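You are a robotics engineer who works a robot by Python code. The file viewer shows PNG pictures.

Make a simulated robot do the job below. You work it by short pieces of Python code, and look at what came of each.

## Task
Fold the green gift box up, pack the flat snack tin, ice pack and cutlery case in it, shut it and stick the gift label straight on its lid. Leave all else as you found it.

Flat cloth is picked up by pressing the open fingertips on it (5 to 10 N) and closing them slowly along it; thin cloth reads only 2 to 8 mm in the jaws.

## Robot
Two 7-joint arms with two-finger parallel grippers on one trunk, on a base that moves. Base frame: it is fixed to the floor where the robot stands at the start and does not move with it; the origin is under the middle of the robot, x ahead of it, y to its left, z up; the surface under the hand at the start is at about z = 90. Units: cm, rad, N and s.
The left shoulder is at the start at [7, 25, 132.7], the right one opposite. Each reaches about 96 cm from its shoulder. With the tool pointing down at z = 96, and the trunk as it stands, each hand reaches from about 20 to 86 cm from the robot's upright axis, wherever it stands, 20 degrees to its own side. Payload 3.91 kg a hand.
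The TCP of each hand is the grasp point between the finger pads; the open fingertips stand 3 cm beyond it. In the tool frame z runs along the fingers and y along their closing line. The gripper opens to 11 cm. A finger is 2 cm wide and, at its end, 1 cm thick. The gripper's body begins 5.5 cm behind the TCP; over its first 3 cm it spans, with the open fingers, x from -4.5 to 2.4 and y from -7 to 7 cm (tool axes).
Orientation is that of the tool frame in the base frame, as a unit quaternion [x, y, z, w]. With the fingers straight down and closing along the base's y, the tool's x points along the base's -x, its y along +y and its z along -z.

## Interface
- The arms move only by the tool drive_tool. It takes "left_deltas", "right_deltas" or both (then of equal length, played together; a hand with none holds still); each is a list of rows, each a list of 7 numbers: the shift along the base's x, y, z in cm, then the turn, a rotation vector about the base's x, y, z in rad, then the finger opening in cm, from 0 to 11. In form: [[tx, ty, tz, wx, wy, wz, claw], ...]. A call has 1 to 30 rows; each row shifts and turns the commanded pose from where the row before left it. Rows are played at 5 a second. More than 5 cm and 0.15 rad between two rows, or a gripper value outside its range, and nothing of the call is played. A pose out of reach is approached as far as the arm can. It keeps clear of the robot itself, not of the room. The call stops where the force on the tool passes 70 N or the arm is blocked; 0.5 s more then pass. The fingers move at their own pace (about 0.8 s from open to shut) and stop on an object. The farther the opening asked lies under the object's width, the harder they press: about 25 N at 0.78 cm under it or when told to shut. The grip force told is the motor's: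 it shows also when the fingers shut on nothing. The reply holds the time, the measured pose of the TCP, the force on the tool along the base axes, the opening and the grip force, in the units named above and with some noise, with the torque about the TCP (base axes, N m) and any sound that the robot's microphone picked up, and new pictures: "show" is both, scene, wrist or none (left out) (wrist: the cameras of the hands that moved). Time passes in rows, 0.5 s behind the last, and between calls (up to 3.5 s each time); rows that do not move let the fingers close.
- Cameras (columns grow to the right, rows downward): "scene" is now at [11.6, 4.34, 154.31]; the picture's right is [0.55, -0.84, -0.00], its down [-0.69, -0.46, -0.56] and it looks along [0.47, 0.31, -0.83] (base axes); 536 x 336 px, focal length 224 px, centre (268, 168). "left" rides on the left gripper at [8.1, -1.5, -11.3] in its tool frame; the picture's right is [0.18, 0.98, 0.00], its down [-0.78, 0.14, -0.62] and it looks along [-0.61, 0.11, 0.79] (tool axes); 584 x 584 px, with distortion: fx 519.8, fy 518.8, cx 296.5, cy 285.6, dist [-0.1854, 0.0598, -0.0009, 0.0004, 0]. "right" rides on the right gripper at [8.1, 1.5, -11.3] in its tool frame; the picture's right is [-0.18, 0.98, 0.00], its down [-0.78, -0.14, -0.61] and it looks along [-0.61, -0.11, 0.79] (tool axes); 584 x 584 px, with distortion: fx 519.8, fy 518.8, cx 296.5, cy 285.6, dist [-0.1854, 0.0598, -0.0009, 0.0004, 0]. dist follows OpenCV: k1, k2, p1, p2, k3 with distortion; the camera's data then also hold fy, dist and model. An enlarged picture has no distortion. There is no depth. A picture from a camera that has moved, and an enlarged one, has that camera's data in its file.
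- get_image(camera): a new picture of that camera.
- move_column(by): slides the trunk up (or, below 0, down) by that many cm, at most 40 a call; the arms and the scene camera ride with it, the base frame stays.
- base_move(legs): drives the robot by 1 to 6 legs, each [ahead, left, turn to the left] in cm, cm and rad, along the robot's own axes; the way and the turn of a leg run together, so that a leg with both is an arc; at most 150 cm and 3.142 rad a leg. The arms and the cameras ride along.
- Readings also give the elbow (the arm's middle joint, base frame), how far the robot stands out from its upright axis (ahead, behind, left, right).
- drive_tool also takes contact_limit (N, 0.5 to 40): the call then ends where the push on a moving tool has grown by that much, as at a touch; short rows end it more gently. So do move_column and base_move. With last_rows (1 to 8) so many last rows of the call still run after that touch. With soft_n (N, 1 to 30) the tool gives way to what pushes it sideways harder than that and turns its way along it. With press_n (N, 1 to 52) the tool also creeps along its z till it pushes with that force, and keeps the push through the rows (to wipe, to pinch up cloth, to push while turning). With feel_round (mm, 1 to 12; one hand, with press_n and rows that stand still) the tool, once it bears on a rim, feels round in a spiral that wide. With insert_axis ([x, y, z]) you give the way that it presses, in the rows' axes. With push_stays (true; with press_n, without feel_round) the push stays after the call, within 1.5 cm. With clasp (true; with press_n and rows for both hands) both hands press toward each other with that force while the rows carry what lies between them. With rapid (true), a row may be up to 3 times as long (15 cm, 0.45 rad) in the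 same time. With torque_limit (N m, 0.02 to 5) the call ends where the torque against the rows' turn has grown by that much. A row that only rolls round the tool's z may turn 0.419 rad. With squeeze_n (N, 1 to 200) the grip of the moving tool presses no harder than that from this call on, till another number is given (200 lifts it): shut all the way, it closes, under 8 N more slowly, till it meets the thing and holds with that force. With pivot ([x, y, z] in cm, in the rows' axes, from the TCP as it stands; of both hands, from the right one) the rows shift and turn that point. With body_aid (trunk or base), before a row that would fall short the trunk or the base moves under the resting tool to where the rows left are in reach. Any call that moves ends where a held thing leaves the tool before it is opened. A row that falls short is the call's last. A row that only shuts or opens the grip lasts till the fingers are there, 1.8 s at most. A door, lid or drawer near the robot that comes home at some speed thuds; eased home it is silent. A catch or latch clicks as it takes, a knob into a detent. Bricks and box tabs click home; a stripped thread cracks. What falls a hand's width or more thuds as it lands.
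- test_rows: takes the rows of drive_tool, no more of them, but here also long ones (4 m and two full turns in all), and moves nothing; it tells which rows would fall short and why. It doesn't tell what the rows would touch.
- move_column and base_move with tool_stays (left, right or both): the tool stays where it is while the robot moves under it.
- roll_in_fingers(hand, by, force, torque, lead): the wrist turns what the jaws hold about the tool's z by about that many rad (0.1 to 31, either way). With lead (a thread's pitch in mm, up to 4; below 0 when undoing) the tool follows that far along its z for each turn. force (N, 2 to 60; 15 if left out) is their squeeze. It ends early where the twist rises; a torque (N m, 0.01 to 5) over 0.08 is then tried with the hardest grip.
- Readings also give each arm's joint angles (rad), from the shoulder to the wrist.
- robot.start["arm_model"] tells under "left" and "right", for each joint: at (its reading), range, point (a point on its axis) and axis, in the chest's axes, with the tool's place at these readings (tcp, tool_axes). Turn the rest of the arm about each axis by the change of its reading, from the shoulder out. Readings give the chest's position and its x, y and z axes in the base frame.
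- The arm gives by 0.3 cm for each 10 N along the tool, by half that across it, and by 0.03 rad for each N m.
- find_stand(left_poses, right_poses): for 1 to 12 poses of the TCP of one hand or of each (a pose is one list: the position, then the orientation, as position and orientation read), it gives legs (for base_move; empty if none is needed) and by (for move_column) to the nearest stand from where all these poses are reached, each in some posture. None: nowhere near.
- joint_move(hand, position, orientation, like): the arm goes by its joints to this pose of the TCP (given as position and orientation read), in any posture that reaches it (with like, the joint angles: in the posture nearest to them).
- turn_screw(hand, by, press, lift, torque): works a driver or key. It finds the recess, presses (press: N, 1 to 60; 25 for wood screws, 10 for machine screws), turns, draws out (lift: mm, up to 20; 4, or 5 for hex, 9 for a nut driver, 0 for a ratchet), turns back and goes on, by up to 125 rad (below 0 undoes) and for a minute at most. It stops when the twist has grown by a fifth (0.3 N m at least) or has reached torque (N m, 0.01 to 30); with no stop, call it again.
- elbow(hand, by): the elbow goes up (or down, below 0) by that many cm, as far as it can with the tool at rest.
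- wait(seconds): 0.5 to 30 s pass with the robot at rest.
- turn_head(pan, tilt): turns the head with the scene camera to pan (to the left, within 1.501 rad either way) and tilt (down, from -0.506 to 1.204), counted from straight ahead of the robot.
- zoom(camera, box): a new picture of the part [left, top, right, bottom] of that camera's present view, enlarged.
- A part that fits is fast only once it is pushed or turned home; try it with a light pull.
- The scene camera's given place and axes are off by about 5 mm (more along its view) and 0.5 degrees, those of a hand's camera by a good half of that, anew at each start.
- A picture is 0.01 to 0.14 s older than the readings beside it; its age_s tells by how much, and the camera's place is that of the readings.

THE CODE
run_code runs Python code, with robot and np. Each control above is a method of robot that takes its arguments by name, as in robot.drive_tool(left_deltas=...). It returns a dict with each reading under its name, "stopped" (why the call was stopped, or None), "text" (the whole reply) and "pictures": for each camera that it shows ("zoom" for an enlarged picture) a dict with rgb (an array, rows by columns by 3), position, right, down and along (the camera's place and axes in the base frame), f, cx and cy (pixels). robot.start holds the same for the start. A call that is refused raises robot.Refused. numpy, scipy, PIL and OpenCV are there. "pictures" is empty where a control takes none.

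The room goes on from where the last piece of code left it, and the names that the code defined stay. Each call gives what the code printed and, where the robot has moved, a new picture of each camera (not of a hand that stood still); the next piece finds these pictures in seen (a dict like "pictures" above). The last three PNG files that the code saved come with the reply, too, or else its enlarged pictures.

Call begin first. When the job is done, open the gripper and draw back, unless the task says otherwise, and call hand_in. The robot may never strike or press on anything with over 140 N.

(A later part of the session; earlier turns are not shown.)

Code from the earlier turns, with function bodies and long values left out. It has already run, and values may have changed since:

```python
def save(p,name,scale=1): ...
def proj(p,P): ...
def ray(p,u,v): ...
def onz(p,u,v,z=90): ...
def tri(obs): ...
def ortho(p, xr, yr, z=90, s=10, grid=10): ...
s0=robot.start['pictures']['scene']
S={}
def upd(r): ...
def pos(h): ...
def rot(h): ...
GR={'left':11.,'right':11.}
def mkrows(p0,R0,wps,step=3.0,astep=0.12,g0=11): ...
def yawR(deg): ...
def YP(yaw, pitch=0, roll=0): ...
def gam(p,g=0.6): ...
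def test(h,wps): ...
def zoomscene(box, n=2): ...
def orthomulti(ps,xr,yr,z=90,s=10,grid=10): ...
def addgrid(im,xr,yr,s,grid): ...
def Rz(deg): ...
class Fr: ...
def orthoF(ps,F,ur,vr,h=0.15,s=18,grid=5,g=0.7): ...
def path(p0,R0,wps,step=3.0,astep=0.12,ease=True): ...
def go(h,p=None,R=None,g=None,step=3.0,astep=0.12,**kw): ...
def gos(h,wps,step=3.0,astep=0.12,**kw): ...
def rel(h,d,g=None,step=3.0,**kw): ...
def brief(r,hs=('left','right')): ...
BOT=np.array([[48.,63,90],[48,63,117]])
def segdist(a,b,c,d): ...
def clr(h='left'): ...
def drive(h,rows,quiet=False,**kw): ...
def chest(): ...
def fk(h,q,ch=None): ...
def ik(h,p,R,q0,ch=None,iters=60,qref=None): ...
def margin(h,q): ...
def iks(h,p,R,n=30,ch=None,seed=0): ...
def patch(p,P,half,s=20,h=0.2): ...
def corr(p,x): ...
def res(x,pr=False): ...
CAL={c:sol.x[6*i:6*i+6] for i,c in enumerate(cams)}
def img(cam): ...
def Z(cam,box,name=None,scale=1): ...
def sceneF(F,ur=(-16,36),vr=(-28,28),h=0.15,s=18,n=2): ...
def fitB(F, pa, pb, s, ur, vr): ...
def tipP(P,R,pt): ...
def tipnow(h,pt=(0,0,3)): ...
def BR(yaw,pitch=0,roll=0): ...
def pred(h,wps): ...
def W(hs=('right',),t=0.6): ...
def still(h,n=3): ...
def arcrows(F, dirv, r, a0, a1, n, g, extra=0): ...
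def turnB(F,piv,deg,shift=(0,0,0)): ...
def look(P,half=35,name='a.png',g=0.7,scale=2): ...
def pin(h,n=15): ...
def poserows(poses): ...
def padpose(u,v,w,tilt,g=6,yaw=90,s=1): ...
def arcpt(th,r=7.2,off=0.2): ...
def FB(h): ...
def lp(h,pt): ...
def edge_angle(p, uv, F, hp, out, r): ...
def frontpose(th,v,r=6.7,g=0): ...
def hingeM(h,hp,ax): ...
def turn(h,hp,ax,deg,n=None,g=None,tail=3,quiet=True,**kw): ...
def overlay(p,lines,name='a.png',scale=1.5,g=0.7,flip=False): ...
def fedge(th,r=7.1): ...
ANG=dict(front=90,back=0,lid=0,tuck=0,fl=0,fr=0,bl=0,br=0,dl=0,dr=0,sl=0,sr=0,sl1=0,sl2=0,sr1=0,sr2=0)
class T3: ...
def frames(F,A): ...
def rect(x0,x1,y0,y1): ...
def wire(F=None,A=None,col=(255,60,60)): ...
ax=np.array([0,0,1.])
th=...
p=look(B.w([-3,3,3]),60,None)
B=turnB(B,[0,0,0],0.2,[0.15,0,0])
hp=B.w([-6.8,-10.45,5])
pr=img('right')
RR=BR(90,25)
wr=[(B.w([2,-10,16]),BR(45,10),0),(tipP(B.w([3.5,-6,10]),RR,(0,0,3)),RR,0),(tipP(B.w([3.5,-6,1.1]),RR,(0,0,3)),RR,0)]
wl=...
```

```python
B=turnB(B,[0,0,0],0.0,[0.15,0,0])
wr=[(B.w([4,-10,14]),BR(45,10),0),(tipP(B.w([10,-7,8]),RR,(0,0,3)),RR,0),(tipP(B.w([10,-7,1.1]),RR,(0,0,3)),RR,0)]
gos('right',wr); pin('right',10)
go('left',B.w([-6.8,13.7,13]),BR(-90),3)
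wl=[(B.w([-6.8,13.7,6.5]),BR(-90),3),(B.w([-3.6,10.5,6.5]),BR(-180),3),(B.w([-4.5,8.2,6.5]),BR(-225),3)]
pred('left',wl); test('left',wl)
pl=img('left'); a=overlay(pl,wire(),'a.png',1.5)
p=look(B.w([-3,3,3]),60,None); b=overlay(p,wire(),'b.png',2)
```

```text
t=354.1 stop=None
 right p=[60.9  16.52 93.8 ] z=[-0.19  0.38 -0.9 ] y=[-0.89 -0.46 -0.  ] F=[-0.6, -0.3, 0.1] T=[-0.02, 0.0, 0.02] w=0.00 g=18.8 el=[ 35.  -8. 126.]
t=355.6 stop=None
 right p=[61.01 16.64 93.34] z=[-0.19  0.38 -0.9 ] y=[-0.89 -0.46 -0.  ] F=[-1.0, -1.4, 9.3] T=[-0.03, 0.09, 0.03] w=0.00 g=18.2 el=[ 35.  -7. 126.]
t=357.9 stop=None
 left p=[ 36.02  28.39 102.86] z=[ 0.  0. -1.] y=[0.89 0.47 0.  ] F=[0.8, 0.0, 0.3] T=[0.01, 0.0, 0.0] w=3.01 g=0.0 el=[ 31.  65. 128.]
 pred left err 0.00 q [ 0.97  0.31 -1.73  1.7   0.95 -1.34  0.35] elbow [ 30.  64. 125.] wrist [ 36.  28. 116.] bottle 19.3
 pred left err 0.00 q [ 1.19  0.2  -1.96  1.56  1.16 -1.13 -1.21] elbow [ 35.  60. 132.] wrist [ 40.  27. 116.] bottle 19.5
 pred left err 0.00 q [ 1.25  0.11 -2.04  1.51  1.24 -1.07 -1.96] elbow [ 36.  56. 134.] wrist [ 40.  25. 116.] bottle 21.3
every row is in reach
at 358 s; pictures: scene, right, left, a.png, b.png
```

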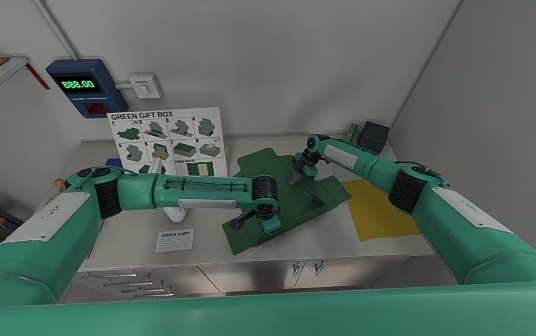

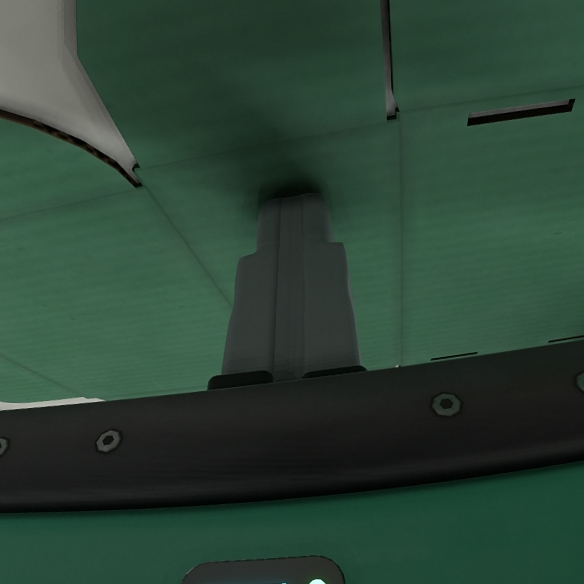

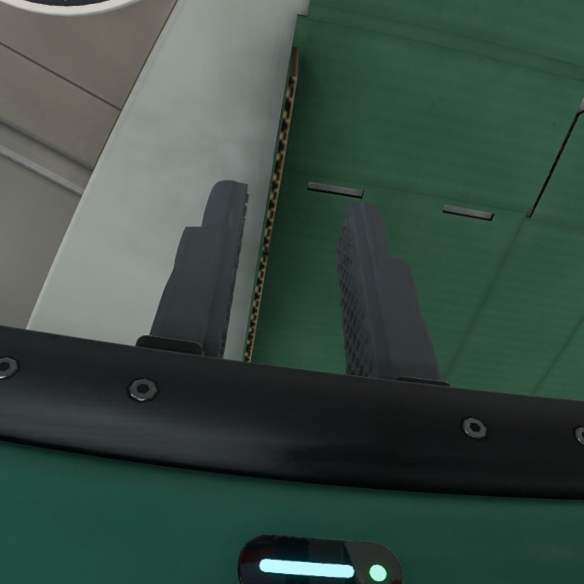

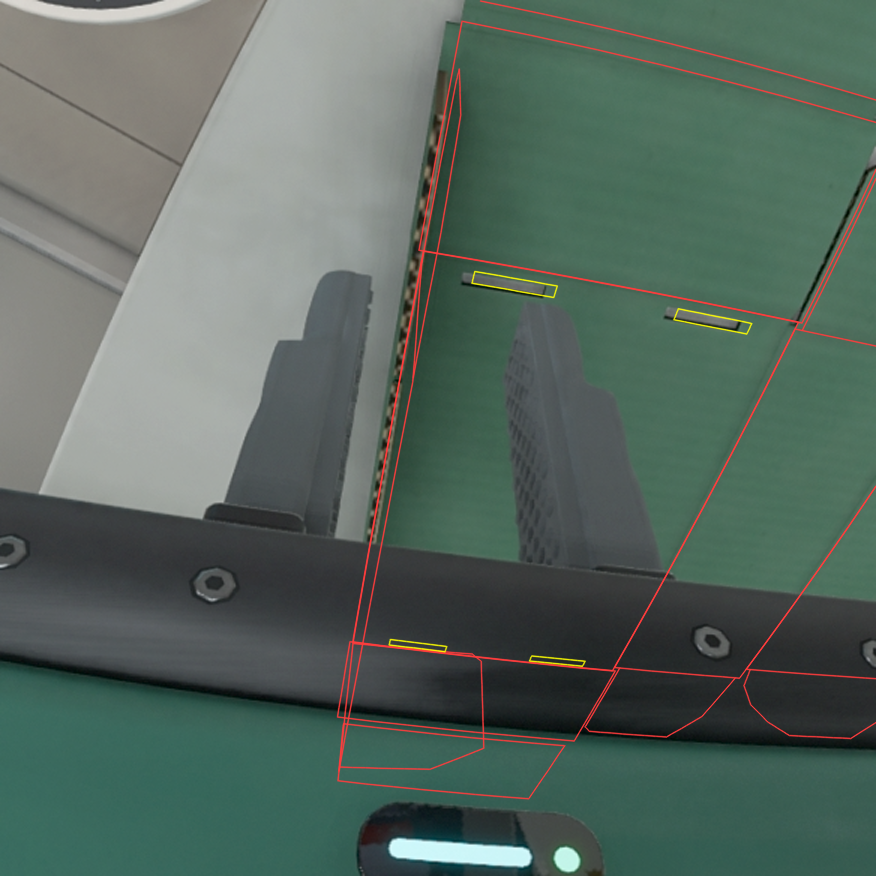

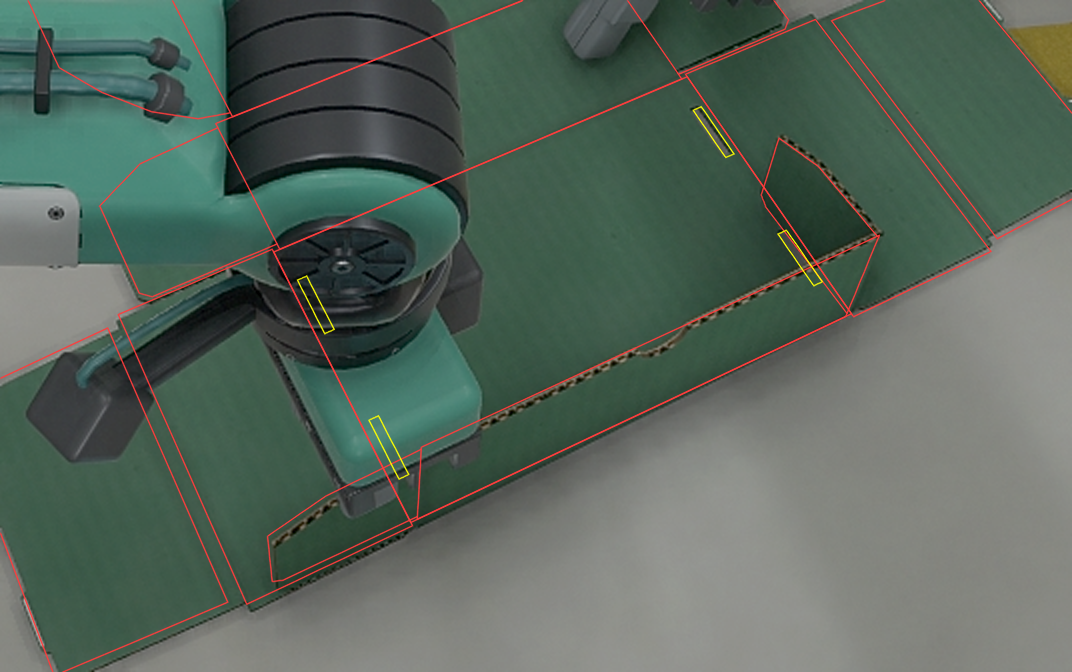

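```python
B=turnB(B,[0,-10,0],0.95)
def fold_ear(h,corner,yaw0,sgn,over=135,back=93):
    # corner: hinge place in B; the ear starts along the wall, pointing outward
    hp=B.w([corner[0],corner[1],5]); ax=np.array([0,0,float(sgn)])
    r=go(h,B.w([corner[0],corner[1]+np.sign(corner[1])*3.25,6.6]),BR(yaw0),3,quiet=True)
    r=drive(h,[[0]*6+[0]]*3); th=0
    for d in [30,35,35,over-100]:
        r=turn(h,hp,ax,d); th+=d; print(th,round(hingeM(h,hp,ax),3),FB(h))
        if r['bad'] or np.linalg.norm(S[h+'_wrist_force'])>10: return False
    r=turn(h,hp,ax,back-over)
    r=drive(h,[[0]*6+[2.5]]*3,quiet=True); rel(h,[0,0,7],quiet=True); return True
print(fold_ear('left',(-6.8,10.45),-90,-1)); ANG['fl']=92
pl=img('left'); a=overlay(pl,wire(),'a.png',1.5)
p=look(B.w([-3,3,3]),60,None); b=overlay(p,wire(),'b.png',2)
```

```text
t=360.4 stop=None
 left p=[35.46 28.05 96.64] z=[-0.  0. -1.] y=[ 0.88  0.47 -0.  ] F=[-0.8, 0.2, 0.6] T=[0.0, 0.03, 0.01] w=0.22 g=24.1 el=[ 30.  63. 125.]
30 -0.05 [ 2.42  0.06 -0.2 ]
65 -0.108 [-2.84  3.58  0.  ]
100 -0.027 [-4.3   4.03  0.  ]
135 -0.09 [-2.62  4.6   0.8 ]
True
at 375 s; pictures: scene, left, a.png, b.png
```

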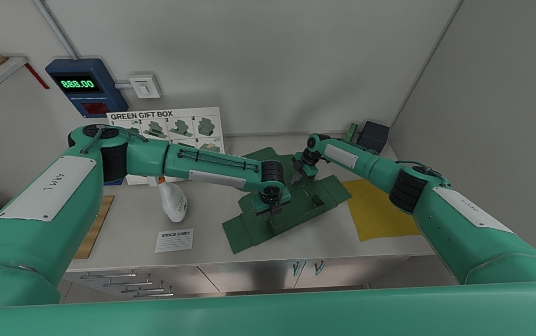

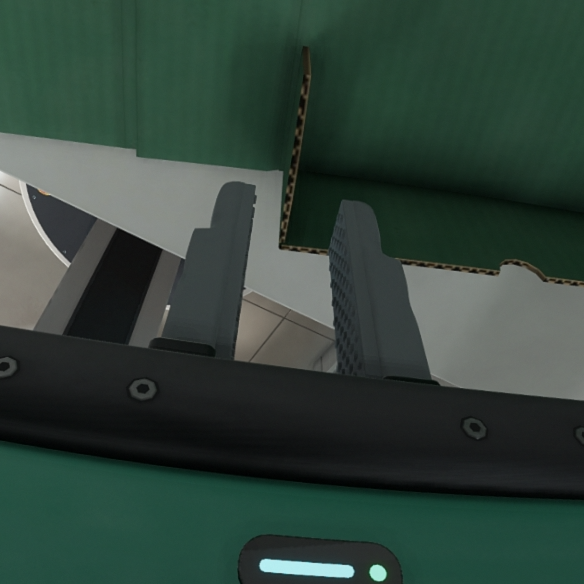

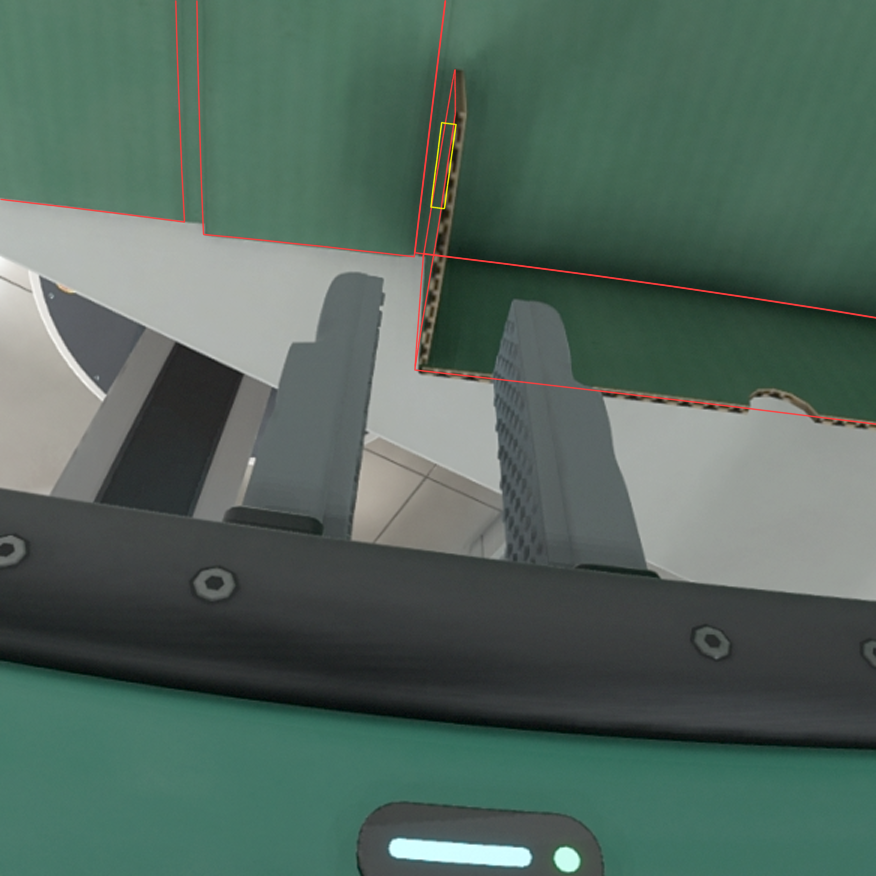

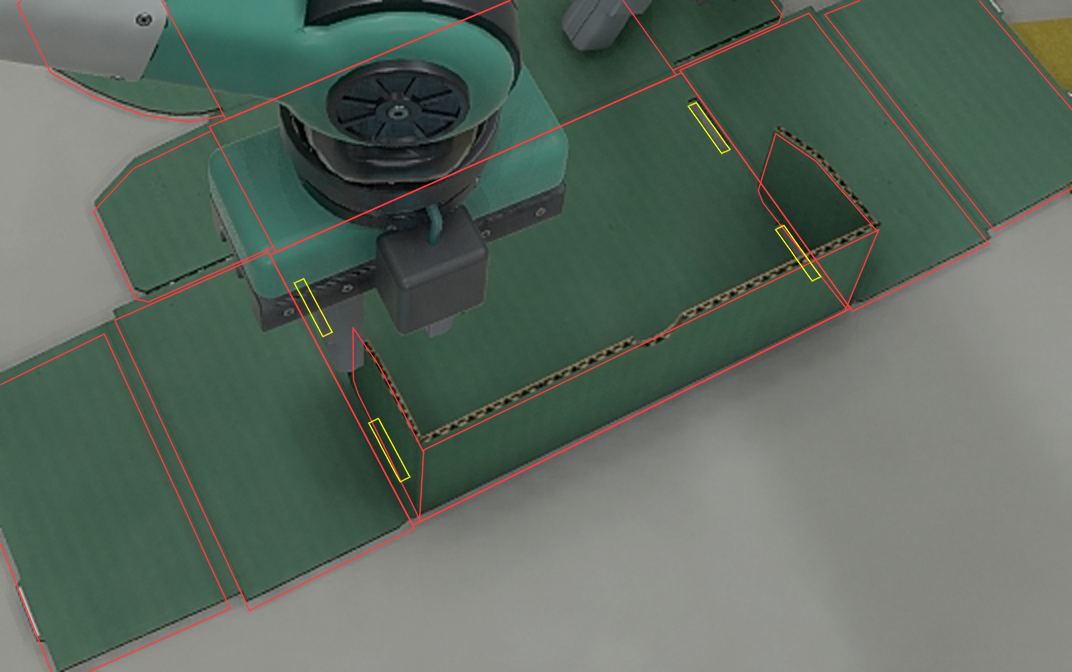

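```python
B=turnB(B,[0,0,0],0,[0.12,-0.1,0])
rel('right',[0,0,5],quiet=True)
P0=padpose(35,-3,0.1,7,6,90,-1); print(P0[0])
for uv in [(68,262),(40,225),(25,200)]: print([onz(pl,*uv,z=z).round(0) for z in (0,20,35)])
print(robot.find_stand(right_poses=[list(P0[0])+list(P0[1].as_quat())])['text'])
for dx,dz in[(0,0),(6,0),(6,-8),(6,-14),(9,-8)]:
    c,C=chest(); q,e,pts=ik('right',P0[0],P0[1],S['right_joint angles'],ch=(c+[dx,0,dz],C)); print(dx,dz,round(e,2),q,pts[3])
```

```text
[78.13 32.03 93.44]
[array([-57.,  37.,   0.]), array([-39.,  36.,  20.]), array([-26.,  35.,  35.])]
[array([-50.,  48.,   0.]), array([-33.,  45.,  20.]), array([-21.,  43.,  35.])]
[array([-45.,  54.,   0.]), array([-29.,  50.,  20.]), array([-17.,  47.,  35.])]
legs: [[7.5, 7.5, 0.0], [0.0, 0.0, 0.524]]
by: -30.0
0 0 15.38 [ 1.13 -0.12 -1.61  0.36  1.4  -1.25 -1.47] [ 37.45  10.16 130.04]
6 0 10.08 [ 1.11 -0.14 -1.62  0.36  1.39 -1.26 -1.44] [ 42.94  11.06 129.54]
6 -8 7.11 [ 1.21 -0.15 -1.59  0.37  1.41 -1.35 -1.44] [ 44.46  11.51 125.25]
6 -14 4.48 [ 1.29 -0.31 -1.55  0.06  1.43 -1.42 -1.61] [ 43.36  17.44 122.7 ]
9 -8 3.59 [ 1.2  -0.31 -1.57  0.06  1.42 -1.34 -1.59] [ 45.2   17.6  125.58]
at 376 s; pictures: scene, right
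```

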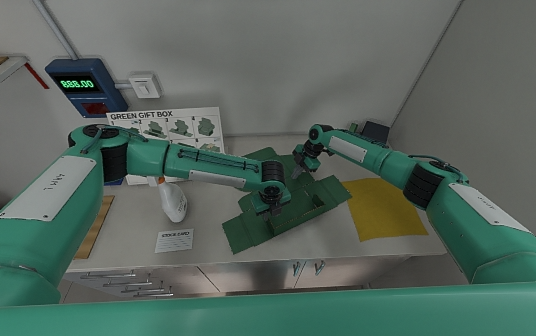

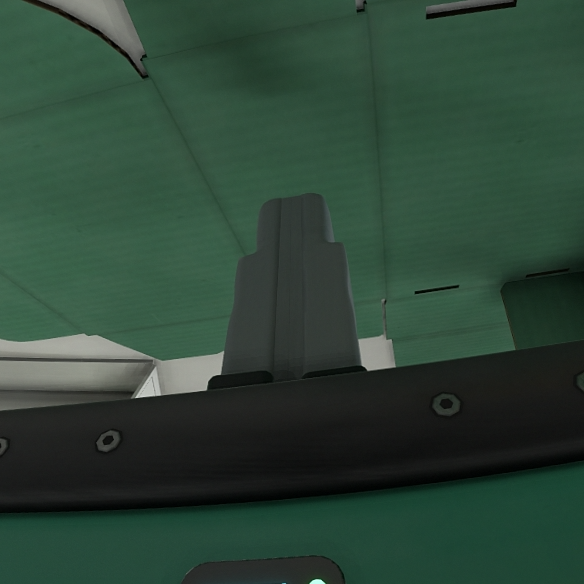

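```python
go('right',[60,4,112],YP(60,5),6,quiet=True)
go('left',B.w([-6.8,3.6,14]),BR(-90),3,quiet=True)
go('left',B.w([-6.8,3.6,6.6]),BR(-90),3,quiet=True)
r=drive('left',[[0]*6+[0]]*3)
def carry(h,F0,Fs,lift=0.1,step=1.2):
    p=F0.l(pos(h)); Rl=F0.R.inv()*rot(h); ps=[(pos(h),rot(h),0),(F0.w(p+[0,0,lift]),rot(h),0)]
    for F in Fs: ps.append((F.w(p+[0,0,lift]),F.R*Rl,0))
    ps.append((Fs[-1].w(p),Fs[-1].R*Rl,0)); rows=[]
    for a,b in zip(ps[:-1],ps[1:]): rows+=mkrows(a[0],a[1],[b],step,0.04)
    return drive(h,rows+[[0]*7]*2)
Fs=[Fr(45,22,17),Fr(42,23,6),Fr(39.5,23,-6)]
r=carry('left',B,Fs); B=Fs[-1]
r=drive('left',[[0]*6+[3]]*3,quiet=True); rel('left',[0,0,8],quiet=True); go('left',[32,50,114],YP(-30,0))
p=look(B.w([8,0,3]),90,None); b=overlay(p,wire(),'b.png',2)
```

```text
t=386.3 stop=None
 left p=[40.49 19.1  96.62] z=[-0.    0.01 -1.  ] y=[0.88 0.48 0.  ] F=[0.3, 0.3, -0.1] T=[-0.03, -0.06, -0.07] w=0.24 g=25.0 el=[ 33.  54. 126.]
t=390.4 stop=None
 left p=[33.07 27.45 96.64] z=[ 0.  0. -1.] y=[ 0.99 -0.11  0.  ] F=[-0.5, 0.0, 0.0] T=[0.06, -0.05, -0.02] w=0.24 g=25.2 el=[ 32.  63. 129.]
t=396.1 stop=None
 left p=[ 32.11  50.09 114.15] z=[-0. -0. -1.] y=[ 0.5   0.87 -0.  ] F=[0.4, -0.1, 0.4] T=[-0.01, -0.03, -0.02] w=2.95 g=0.1 el=[ 19.  85. 139.]
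at 396 s; pictures: scene, right, left, b.png
```

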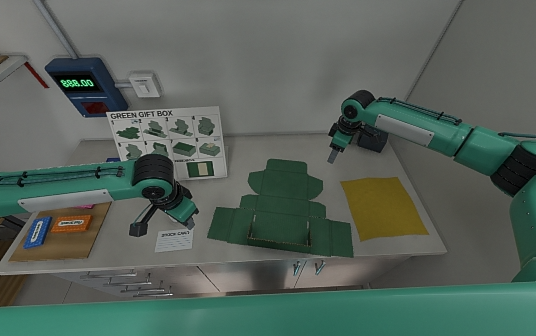

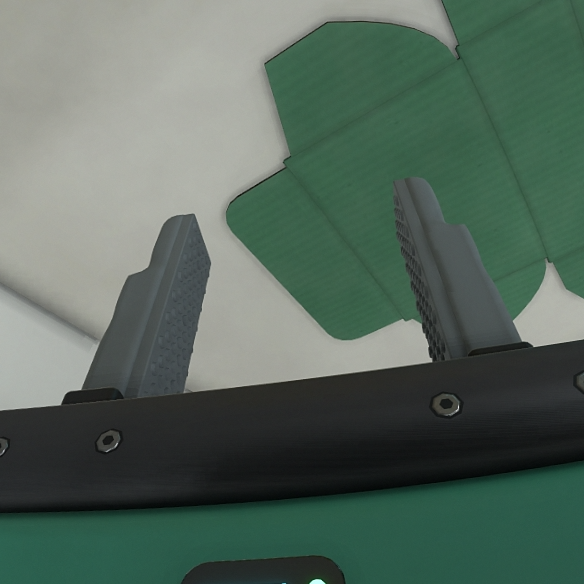

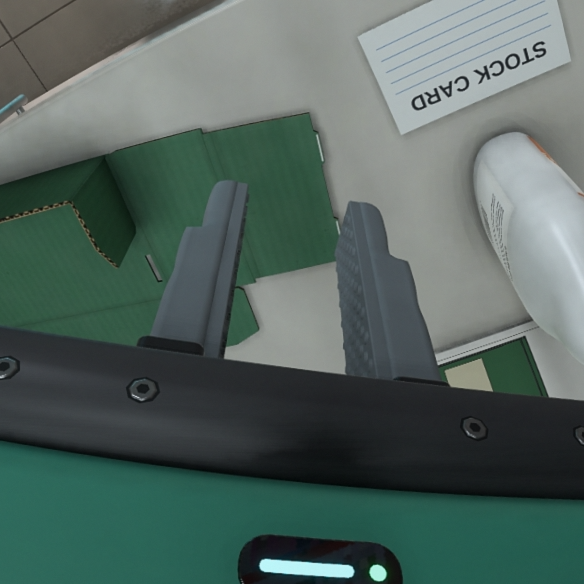

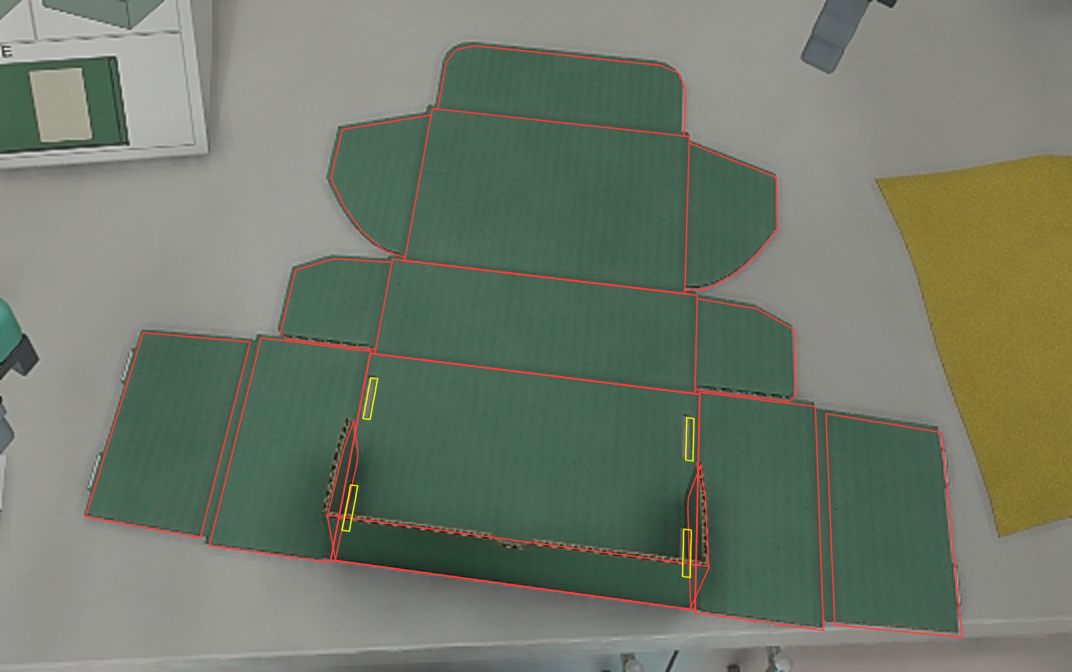

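```python
B=turnB(B,[0,0,0],0,[0.1,0.05,0])
P0=padpose(35,-2,0.1,6,6,90,-1); print(P0[0])
RL=BR(0,12); PL=tipP(B.w([2,-1,1]),RL,(0,0,3))
for dx,dz in[(0,0),(3,-8),(3,-14),(0,-14),(5,-10)]:
    c,C=chest(); ch=(c+[dx,0,dz],C)
    q,e,pts=ik('right',P0[0],P0[1],S['right_joint angles'],ch=ch); print(dx,dz,round(e,2),q,pts[3])
    q,e,pts=ik('left',PL,RL,[1,0.3,-1.5,1.7,1,-1.4,1.2],ch=ch); print('   L',round(e,2),q,pts[3])
```

```text
[71.55 17.67 93.4 ]
0 0 4.77 [ 1.11  0.03 -1.54  0.36  1.43 -1.22 -1.05] [ 37.8    4.22 128.81]
   L 0.0 [ 0.88  0.16 -1.66  1.51  0.68 -1.31  1.33] [ 28.93  57.37 121.4 ]
3 -8 0.0 [ 1.19  0.11 -1.5   0.56  1.4  -1.35 -0.95] [ 42.32   1.21 123.88]
   L 0.0 [ 0.96  0.19 -1.64  1.75  0.74 -1.48  1.44] [ 33.6   59.03 116.06]
3 -14 0.01 [ 1.26  0.2  -1.49  0.74  1.41 -1.44 -0.85] [ 43.14  -2.07 120.56]
   L 0.0 [ 1.04  0.2  -1.58  1.84  0.83 -1.57  1.46] [ 35.21  59.31 112.62]
0 -14 0.02 [ 1.28  0.06 -1.48  0.44  1.43 -1.43 -1.02] [ 40.41   3.41 121.24]
   L 0.0 [ 1.05  0.19 -1.56  1.77  0.85 -1.54  1.4 ] [ 32.63  59.09 113.24]
5 -10 0.0 [ 1.2   0.22 -1.51  0.79  1.39 -1.38 -0.82] [ 44.32  -2.94 122.45]
   L 0.0 [ 0.98  0.2  -1.64  1.83  0.75 -1.53  1.49] [ 35.82  59.28 114.47]
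at 396 s; pictures: none, as the robot has not moved
```

```python
go('left',B.w([0,6,20]),BR(0,10),0); sA=img('scene'); pA=Z('scene',[130,140,210,230],'a.png',1.5)
r=upd(robot.base_move(legs=[[4,0,0]],tool_stays='left')); brief(r)
r=upd(robot.move_column(by=-6,tool_stays='both')); brief(r); print(S['robot x, y, heading'],S['chest position'],clr())
save(overlay(pA,[(BOT,(255,0,0)),([[43,63,117],[53,63,117]],(255,0,0)),([[48,58,117],[48,68,117]],(0,0,255))],None,2),'a.png')
save(overlay(corr(s0,CAL['scene']),[(BOT,(255,0,0)),([[43,63,117],[53,63,117]],(255,0,0)),([[48,58,117],[48,68,117]],(0,0,255))],None,5)[100:800,600:1300],'b.png')
```

```text
t=399.2 stop=None
 left p=[ 40.37  28.9  110.07] z=[ 0.17 -0.01 -0.99] y=[0.1  0.99 0.  ] F=[-0.1, -0.3, 0.3] T=[0.0, 0.0, 0.01] w=0.00 g=19.3 el=[ 32.  66. 132.]
t=400.8 stop=None
 left p=[ 40.39  28.89 110.2 ] z=[ 0.17 -0.01 -0.99] y=[0.1  0.99 0.  ] F=[1.1, -0.9, 0.8] T=[-0.02, -0.02, -0.01] w=0.00 g=19.9 el=[ 36.  66. 130.]
 right p=[ 64.05   4.46 112.1 ] z=[ 0.04  0.07 -1.  ] y=[-0.87  0.49 -0.  ] F=[-0.6, -0.1, 0.8] T=[-0.01, 0.03, 0.02] w=6.00 g=0.0 el=[ 37. -22. 137.]
t=402.3 stop=None
 left p=[ 40.39  28.83 110.23] z=[ 0.17 -0.01 -0.99] y=[0.1  0.99 0.  ] F=[0.2, 0.1, 1.1] T=[0.0, 0.0, -0.02] w=0.00 g=19.2 el=[ 37.  66. 128.]
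 right p=[ 64.09   4.47 112.09] z=[ 0.04  0.07 -1.  ] y=[-0.87  0.49 -0.  ] F=[0.2, 0.0, 0.1] T=[0.04, 0.01, -0.02] w=6.00 g=0.1 el=[ 37. -23. 133.]
[-2.65, 26.24, 0.071] [-2.07, 26.0, 141.15] (np.float64(15.2), np.float64(35.0))
at 402 s; pictures: scene, right, left, a.png, b.png
```

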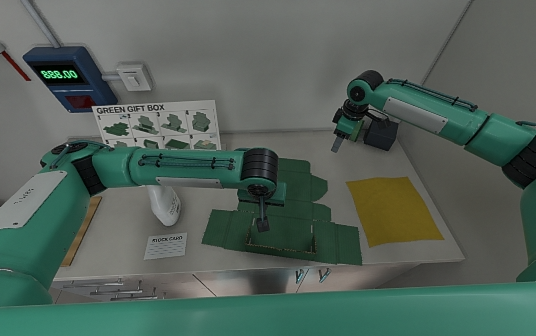

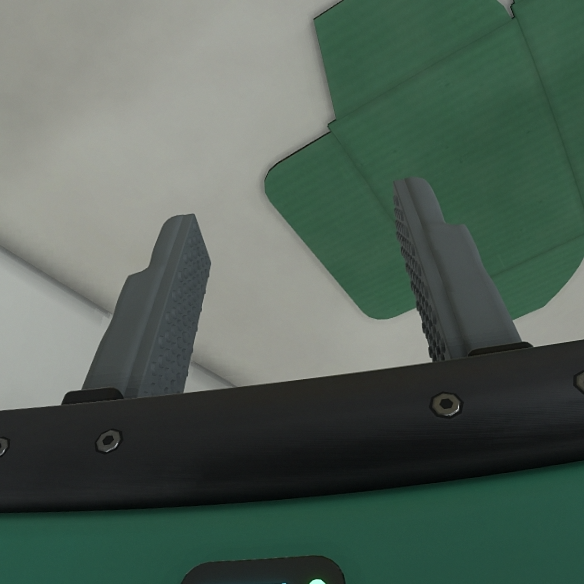

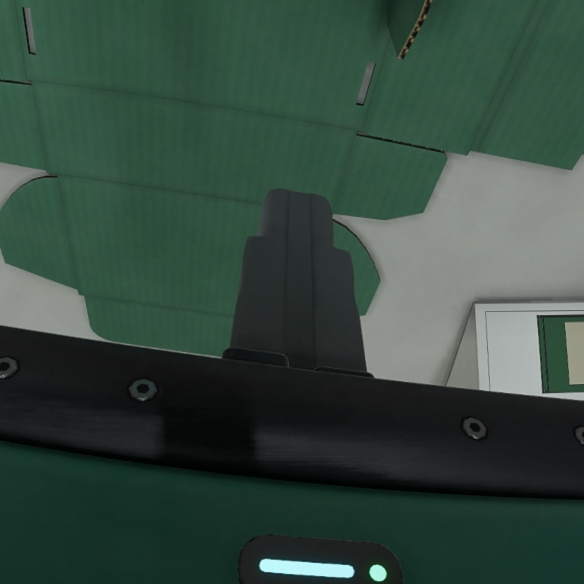

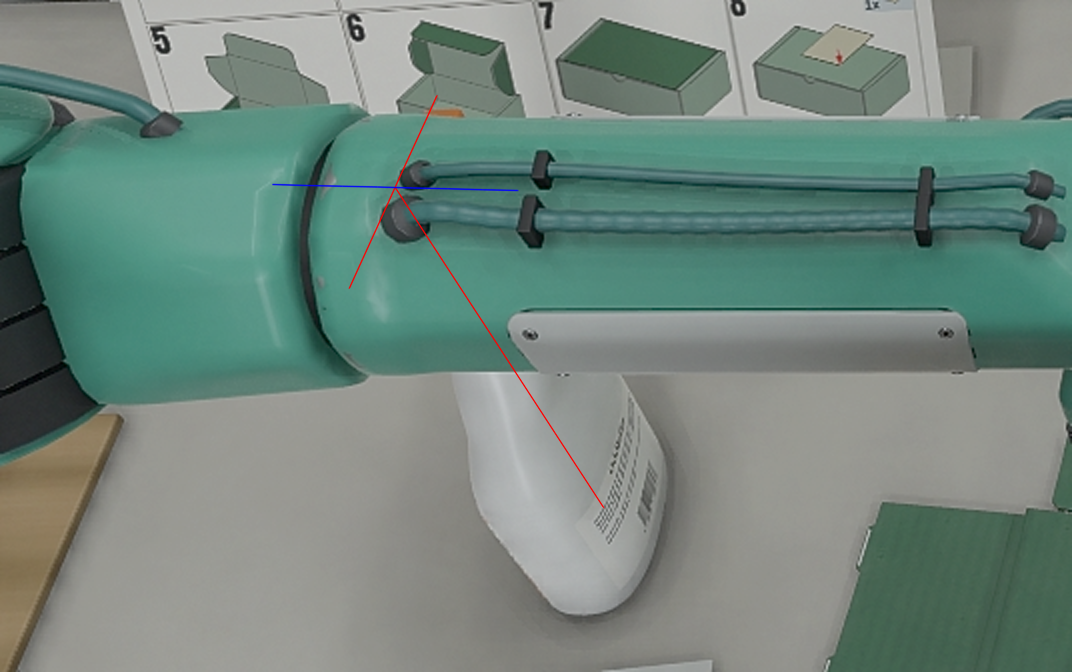

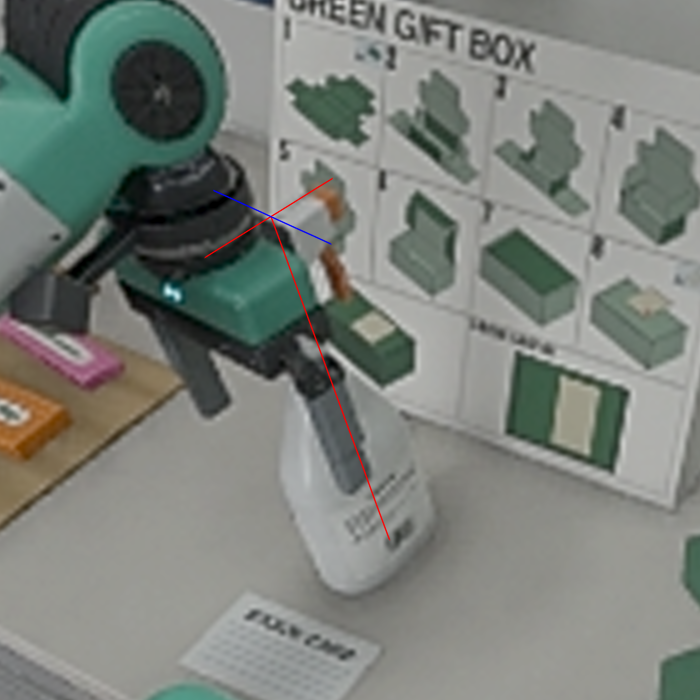

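```python
HEAD=np.array([[43.5,63,115.5],[53,63,115.5]])
def clr(h='left'):
    w=pos(h)-rot(h).apply([0,0,19]); e=np.array(S[h+'_elbow'])
    f=lambda a,b: round(float(min(segdist(a,b,*BOT),segdist(a,b,*HEAD))),1)
    return f(e,w), f(w,pos(h))
r=upd(robot.elbow(hand='left',by=8)); brief(r,('left',)); print(clr())
go('left',PL+[0,0,9],RL,0); print(clr())
go('left',PL,RL,0); print(clr()); pin('left',12)
P0=padpose(35.0,-2,3,6,6,90,-1); go('right',P0[0]+[0,0,5],P0[1],6,quiet=True); go('right',P0[0],P0[1],6)
pr=img('right'); a=overlay(pr,wire(),'a.png',1.5)
```

```text
t=403.4 stop=None
 left p=[ 40.48  28.82 110.1 ] z=[ 0.17 -0.01 -0.99] y=[0.1  0.99 0.  ] F=[-0.9, 0.4, -0.3] T=[-0.01, -0.03, 0.0] w=0.00 g=19.6 el=[ 39.  66. 134.]
(18.5, 34.3)
t=405.0 stop=None
 left p=[ 40.81  21.93 102.8 ] z=[ 0.2  -0.02 -0.98] y=[0.1  0.99 0.  ] F=[-0.6, 0.2, 0.2] T=[-0.02, -0.01, -0.04] w=0.00 g=19.4 el=[ 40.  59. 129.]
(14.6, 41.2)
t=406.3 stop=None
 left p=[41.09 21.99 93.94] z=[ 0.21 -0.02 -0.98] y=[0.11 0.99 0.  ] F=[-0.5, -0.1, -0.3] T=[0.01, 0.0, 0.01] w=0.00 g=19.4 el=[ 38.  57. 125.]
(11.9, 41.3)
t=407.9 stop=None
 left p=[40.95 22.01 93.42] z=[ 0.21 -0.02 -0.98] y=[0.11 0.99 0.  ] F=[-0.5, 2.5, 13.3] T=[0.07, 0.04, -0.02] w=0.00 g=19.4 el=[ 38.  57. 124.]
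t=412.0 stop=None
 right p=[71.56 17.61 96.29] z=[-0.1   0.   -0.99] y=[-0.99  0.11  0.1 ] F=[0.4, 0.9, 0.0] T=[0.03, 0.0, -0.03] w=6.00 g=0.0 el=[ 43.  -1. 126.]
at 412 s; pictures: scene, right, left, a.png
```

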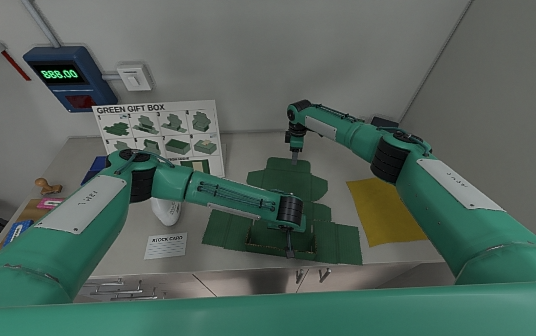

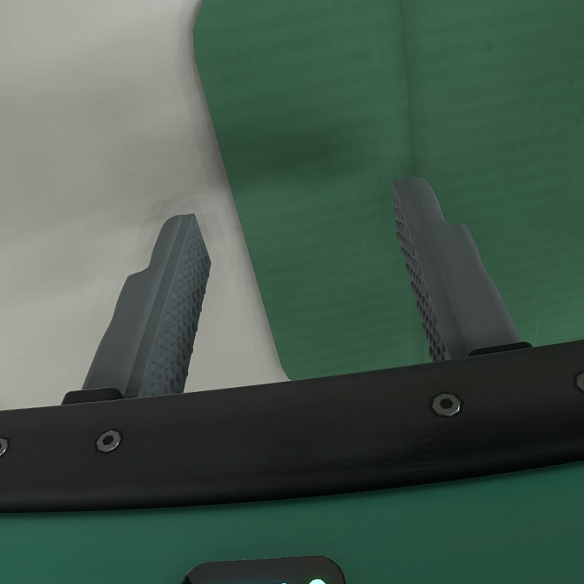

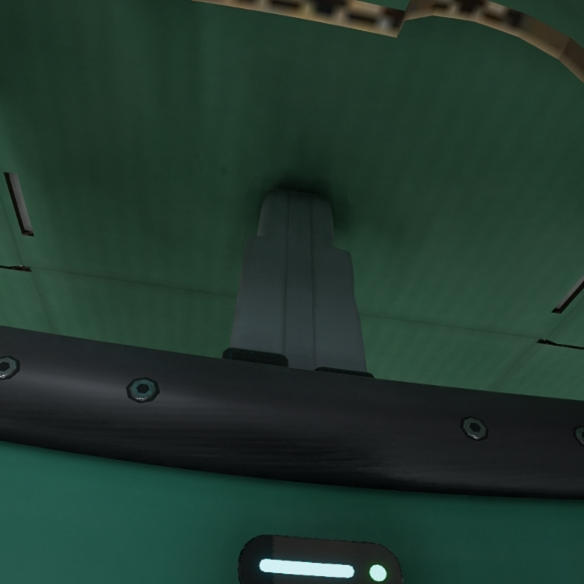

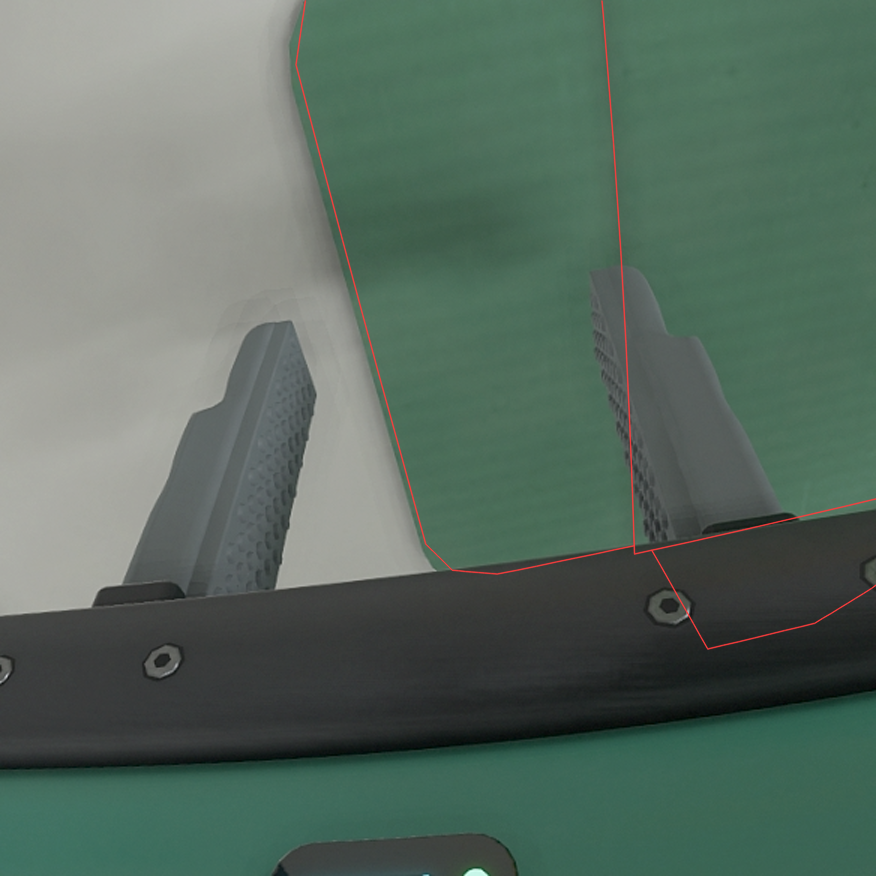

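```python
def edge_touch(h,dirv,pt,target=4.0,maxd=1.6):
    # slides the pad along dirv (box frame) until the push reaches target
    d=np.array(dirv,float); g=GR[h]; gone=0
    while gone<maxd:
        st=0.12
        drive(h,[list(B.d(d*st))+[0,0,0,g]]+still(h,3),quiet=True); gone+=st
        f=FB(h); push=-f@d-0.4*max(f[2],0)
        if push>target: break
    print('touch',lp(h,pt),FB(h)); return push
P0=padpose(34.9,-2,0.4,6,6,90,-1); go('right',P0[0],P0[1],6,quiet=True)
r=drive('right',still('right',6),press_n=2.5,insert_axis=[0,0,-1]); pt=(0,-3,3); print(lp('right',pt))
edge_touch('right',[-1,0,0],pt,3.5)
th=0; ims=[]
for d in [1.5,2.5,4]:
    r=drive('right',arcrows(B,[-1,0,0],27.4,th,th+d,5,6,0.04)+still('right',3),quiet=True); th+=d; print(th,lp('right',pt),FB('right')); ims.append(Z('right',[130,130,290,290])['rgb'])
save(gam(np.hstack(ims)),'a.png',0.7)
```

```text
t=414.3 stop=None
 right p=[71.56 17.65 93.42] z=[-0.1   0.01 -1.  ] y=[-0.99  0.1   0.1 ] F=[-0.3, -0.6, 2.9] T=[-0.04, -0.12, -0.03] w=5.99 g=0.1 el=[ 43.   0. 125.]
[35.03 -2.01  0.14]
touch [34.23 -2.08  0.18] [5.29 0.36 2.  ]
1.5 [34.02 -2.08  0.54] [ 5.29 -1.56 -0.9 ]
4.0 [34.01 -2.05  1.9 ] [5.71 1.2  1.4 ]
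8.0 [33.68 -2.08  3.74] [ 0.64 -0.34  0.8 ]
at 428 s; pictures: scene, right, a.png
```

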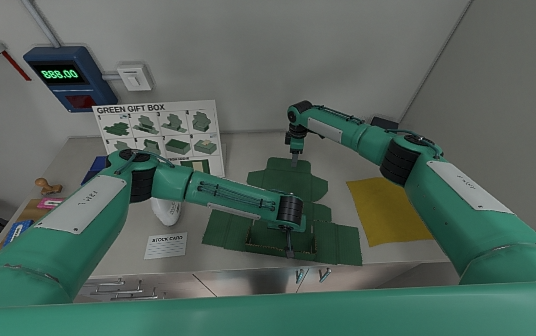

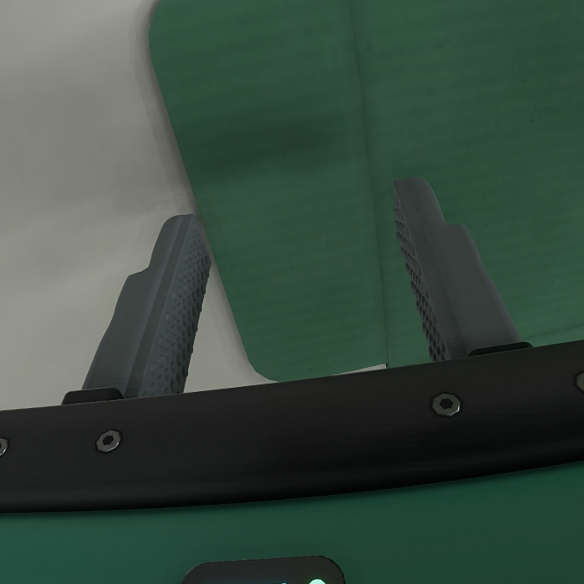

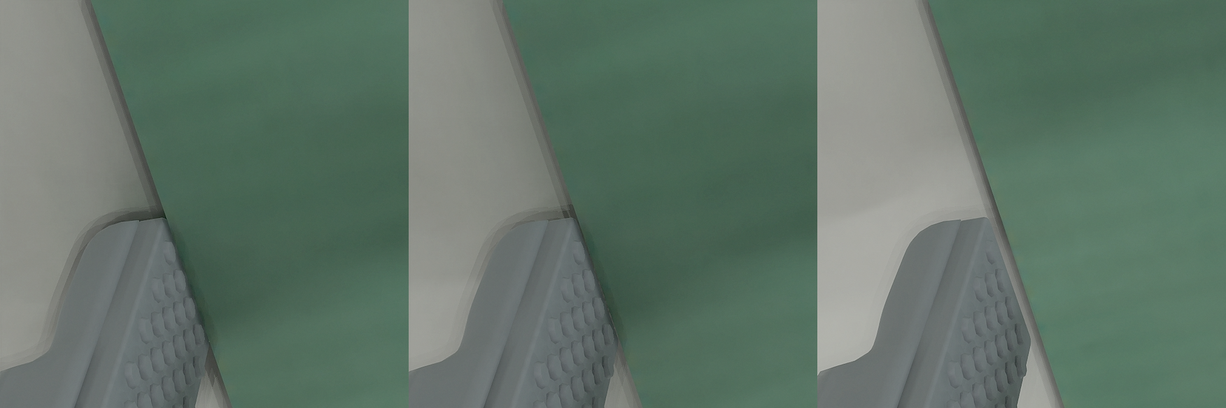

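```python
def pinchroll(h,P,yaw,s,g0,ax,deg,press=25,sq=11,step=7):
    # P: place (box frame) of the outer pad's lower edge; s: which finger is the outer one; ax: fold axis (box frame)
    tl=np.degrees(0.28/g0); P0=padpose(P[0],P[1],2.0,tl,g0,yaw,s); go(h,P0[0],P0[1],g0,quiet=True)
    P0=padpose(P[0],P[1],0.35,tl,g0,yaw,s); go(h,P0[0],P0[1],g0,quiet=True)
    drive(h,still(h,8),press_n=press,quiet=True); print('down',lp(h,(0,s*g0/2,3)),FB(h))
    drive(h,[[0]*7]*3,press_n=press,squeeze_n=sq); w0=S[h+'_grip_width']; done=0
    while done<deg-0.1:
        d=min(step,deg-done); w=S[h+'_grip_width']; piv=rot(h).apply([0,-s*(w/2+0.5),3])
        r=drive(h,[[0,0,0]+list(B.d(ax)*np.radians(d/6))+[0]]*6,press_n=press,pivot=[float(x) for x in piv],quiet=True); done+=d
        print(done,lp(h,(0,s*S[h+'_grip_width']/2,3)),FB(h),S[h+'_grip_width'],S[h+'_grasp_force'])
        if r['bad'] or S[h+'_grip_width']<w0-1.3: break
pinchroll('right',(34.65,-2),90,-1,8.6,[0,-1,0],35)
```

```text
down [34.58 -2.    0.01] [-3.88 -4.23 25.4 ]
t=436.7 stop=None
 right p=[69.57 18.03 93.15] z=[-0.03  0.   -1.  ] y=[-0.99  0.11  0.03] F=[-2.6, -3.1, 24.3] T=[-0.07, 0.2, 0.04] w=8.35 g=9.3 el=[ 42.  -3. 124.]
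7 [34.08 -1.85  0.72] [-2.63 -4.6  26.1 ] 7.94 10.1
14 [34.  -1.8  1.6] [-1.98 -5.04 27.9 ] 7.85 9.3
21 [33.59 -1.79  2.73] [-2.69 -3.1  26.5 ] 7.78 8.8
28 [33.12 -1.96  3.65] [-4.31 -3.97 30.2 ] 7.63 8.9
35 [32.47 -1.79  4.58] [-5.26 -4.47 30.4 ] 7.4 9.4
at 446 s; pictures: scene, right
```

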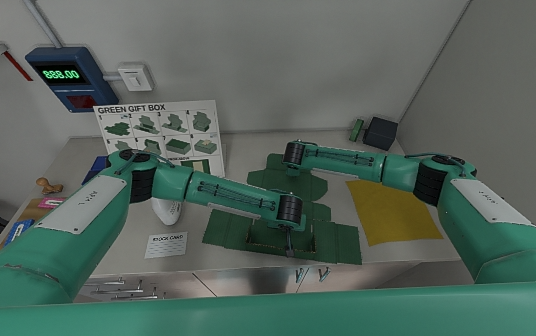

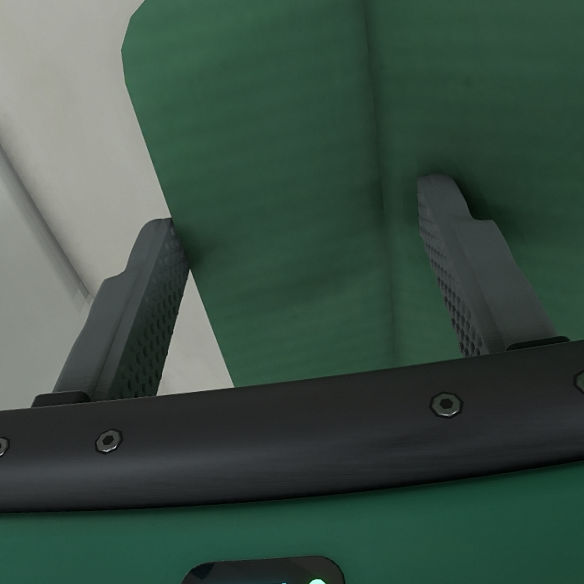

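```python
z=rot('right').apply([0,0,-1])
r=drive('right',[list(z*0.8)+[0,0,0,10],list(z*0.8)+[0,0,0,10],[0,0,1,0,0,0,10]],squeeze_n=200,quiet=True)
P0=padpose(35.3,-2,6,6,7,90,-1); go('right',P0[0],P0[1],7)
pr=img('right'); A=dict(ANG); A['tuck']=15; a=overlay(pr,wire(A=A),'a.png',1.5)
p=look(B.w([25,0,1]),30,None); b=overlay(p,wire(A=A),'b.png',2)
```

```text
t=451.2 stop=None
 right p=[71.31 17.85 99.19] z=[-0.1   0.01 -0.99] y=[-0.99  0.1   0.1 ] F=[-0.4, -0.7, 0.0] T=[0.01, -0.03, -0.02] w=6.96 g=0.1 el=[ 43.  -3. 126.]
at 451 s; pictures: scene, right, a.png, b.png
```

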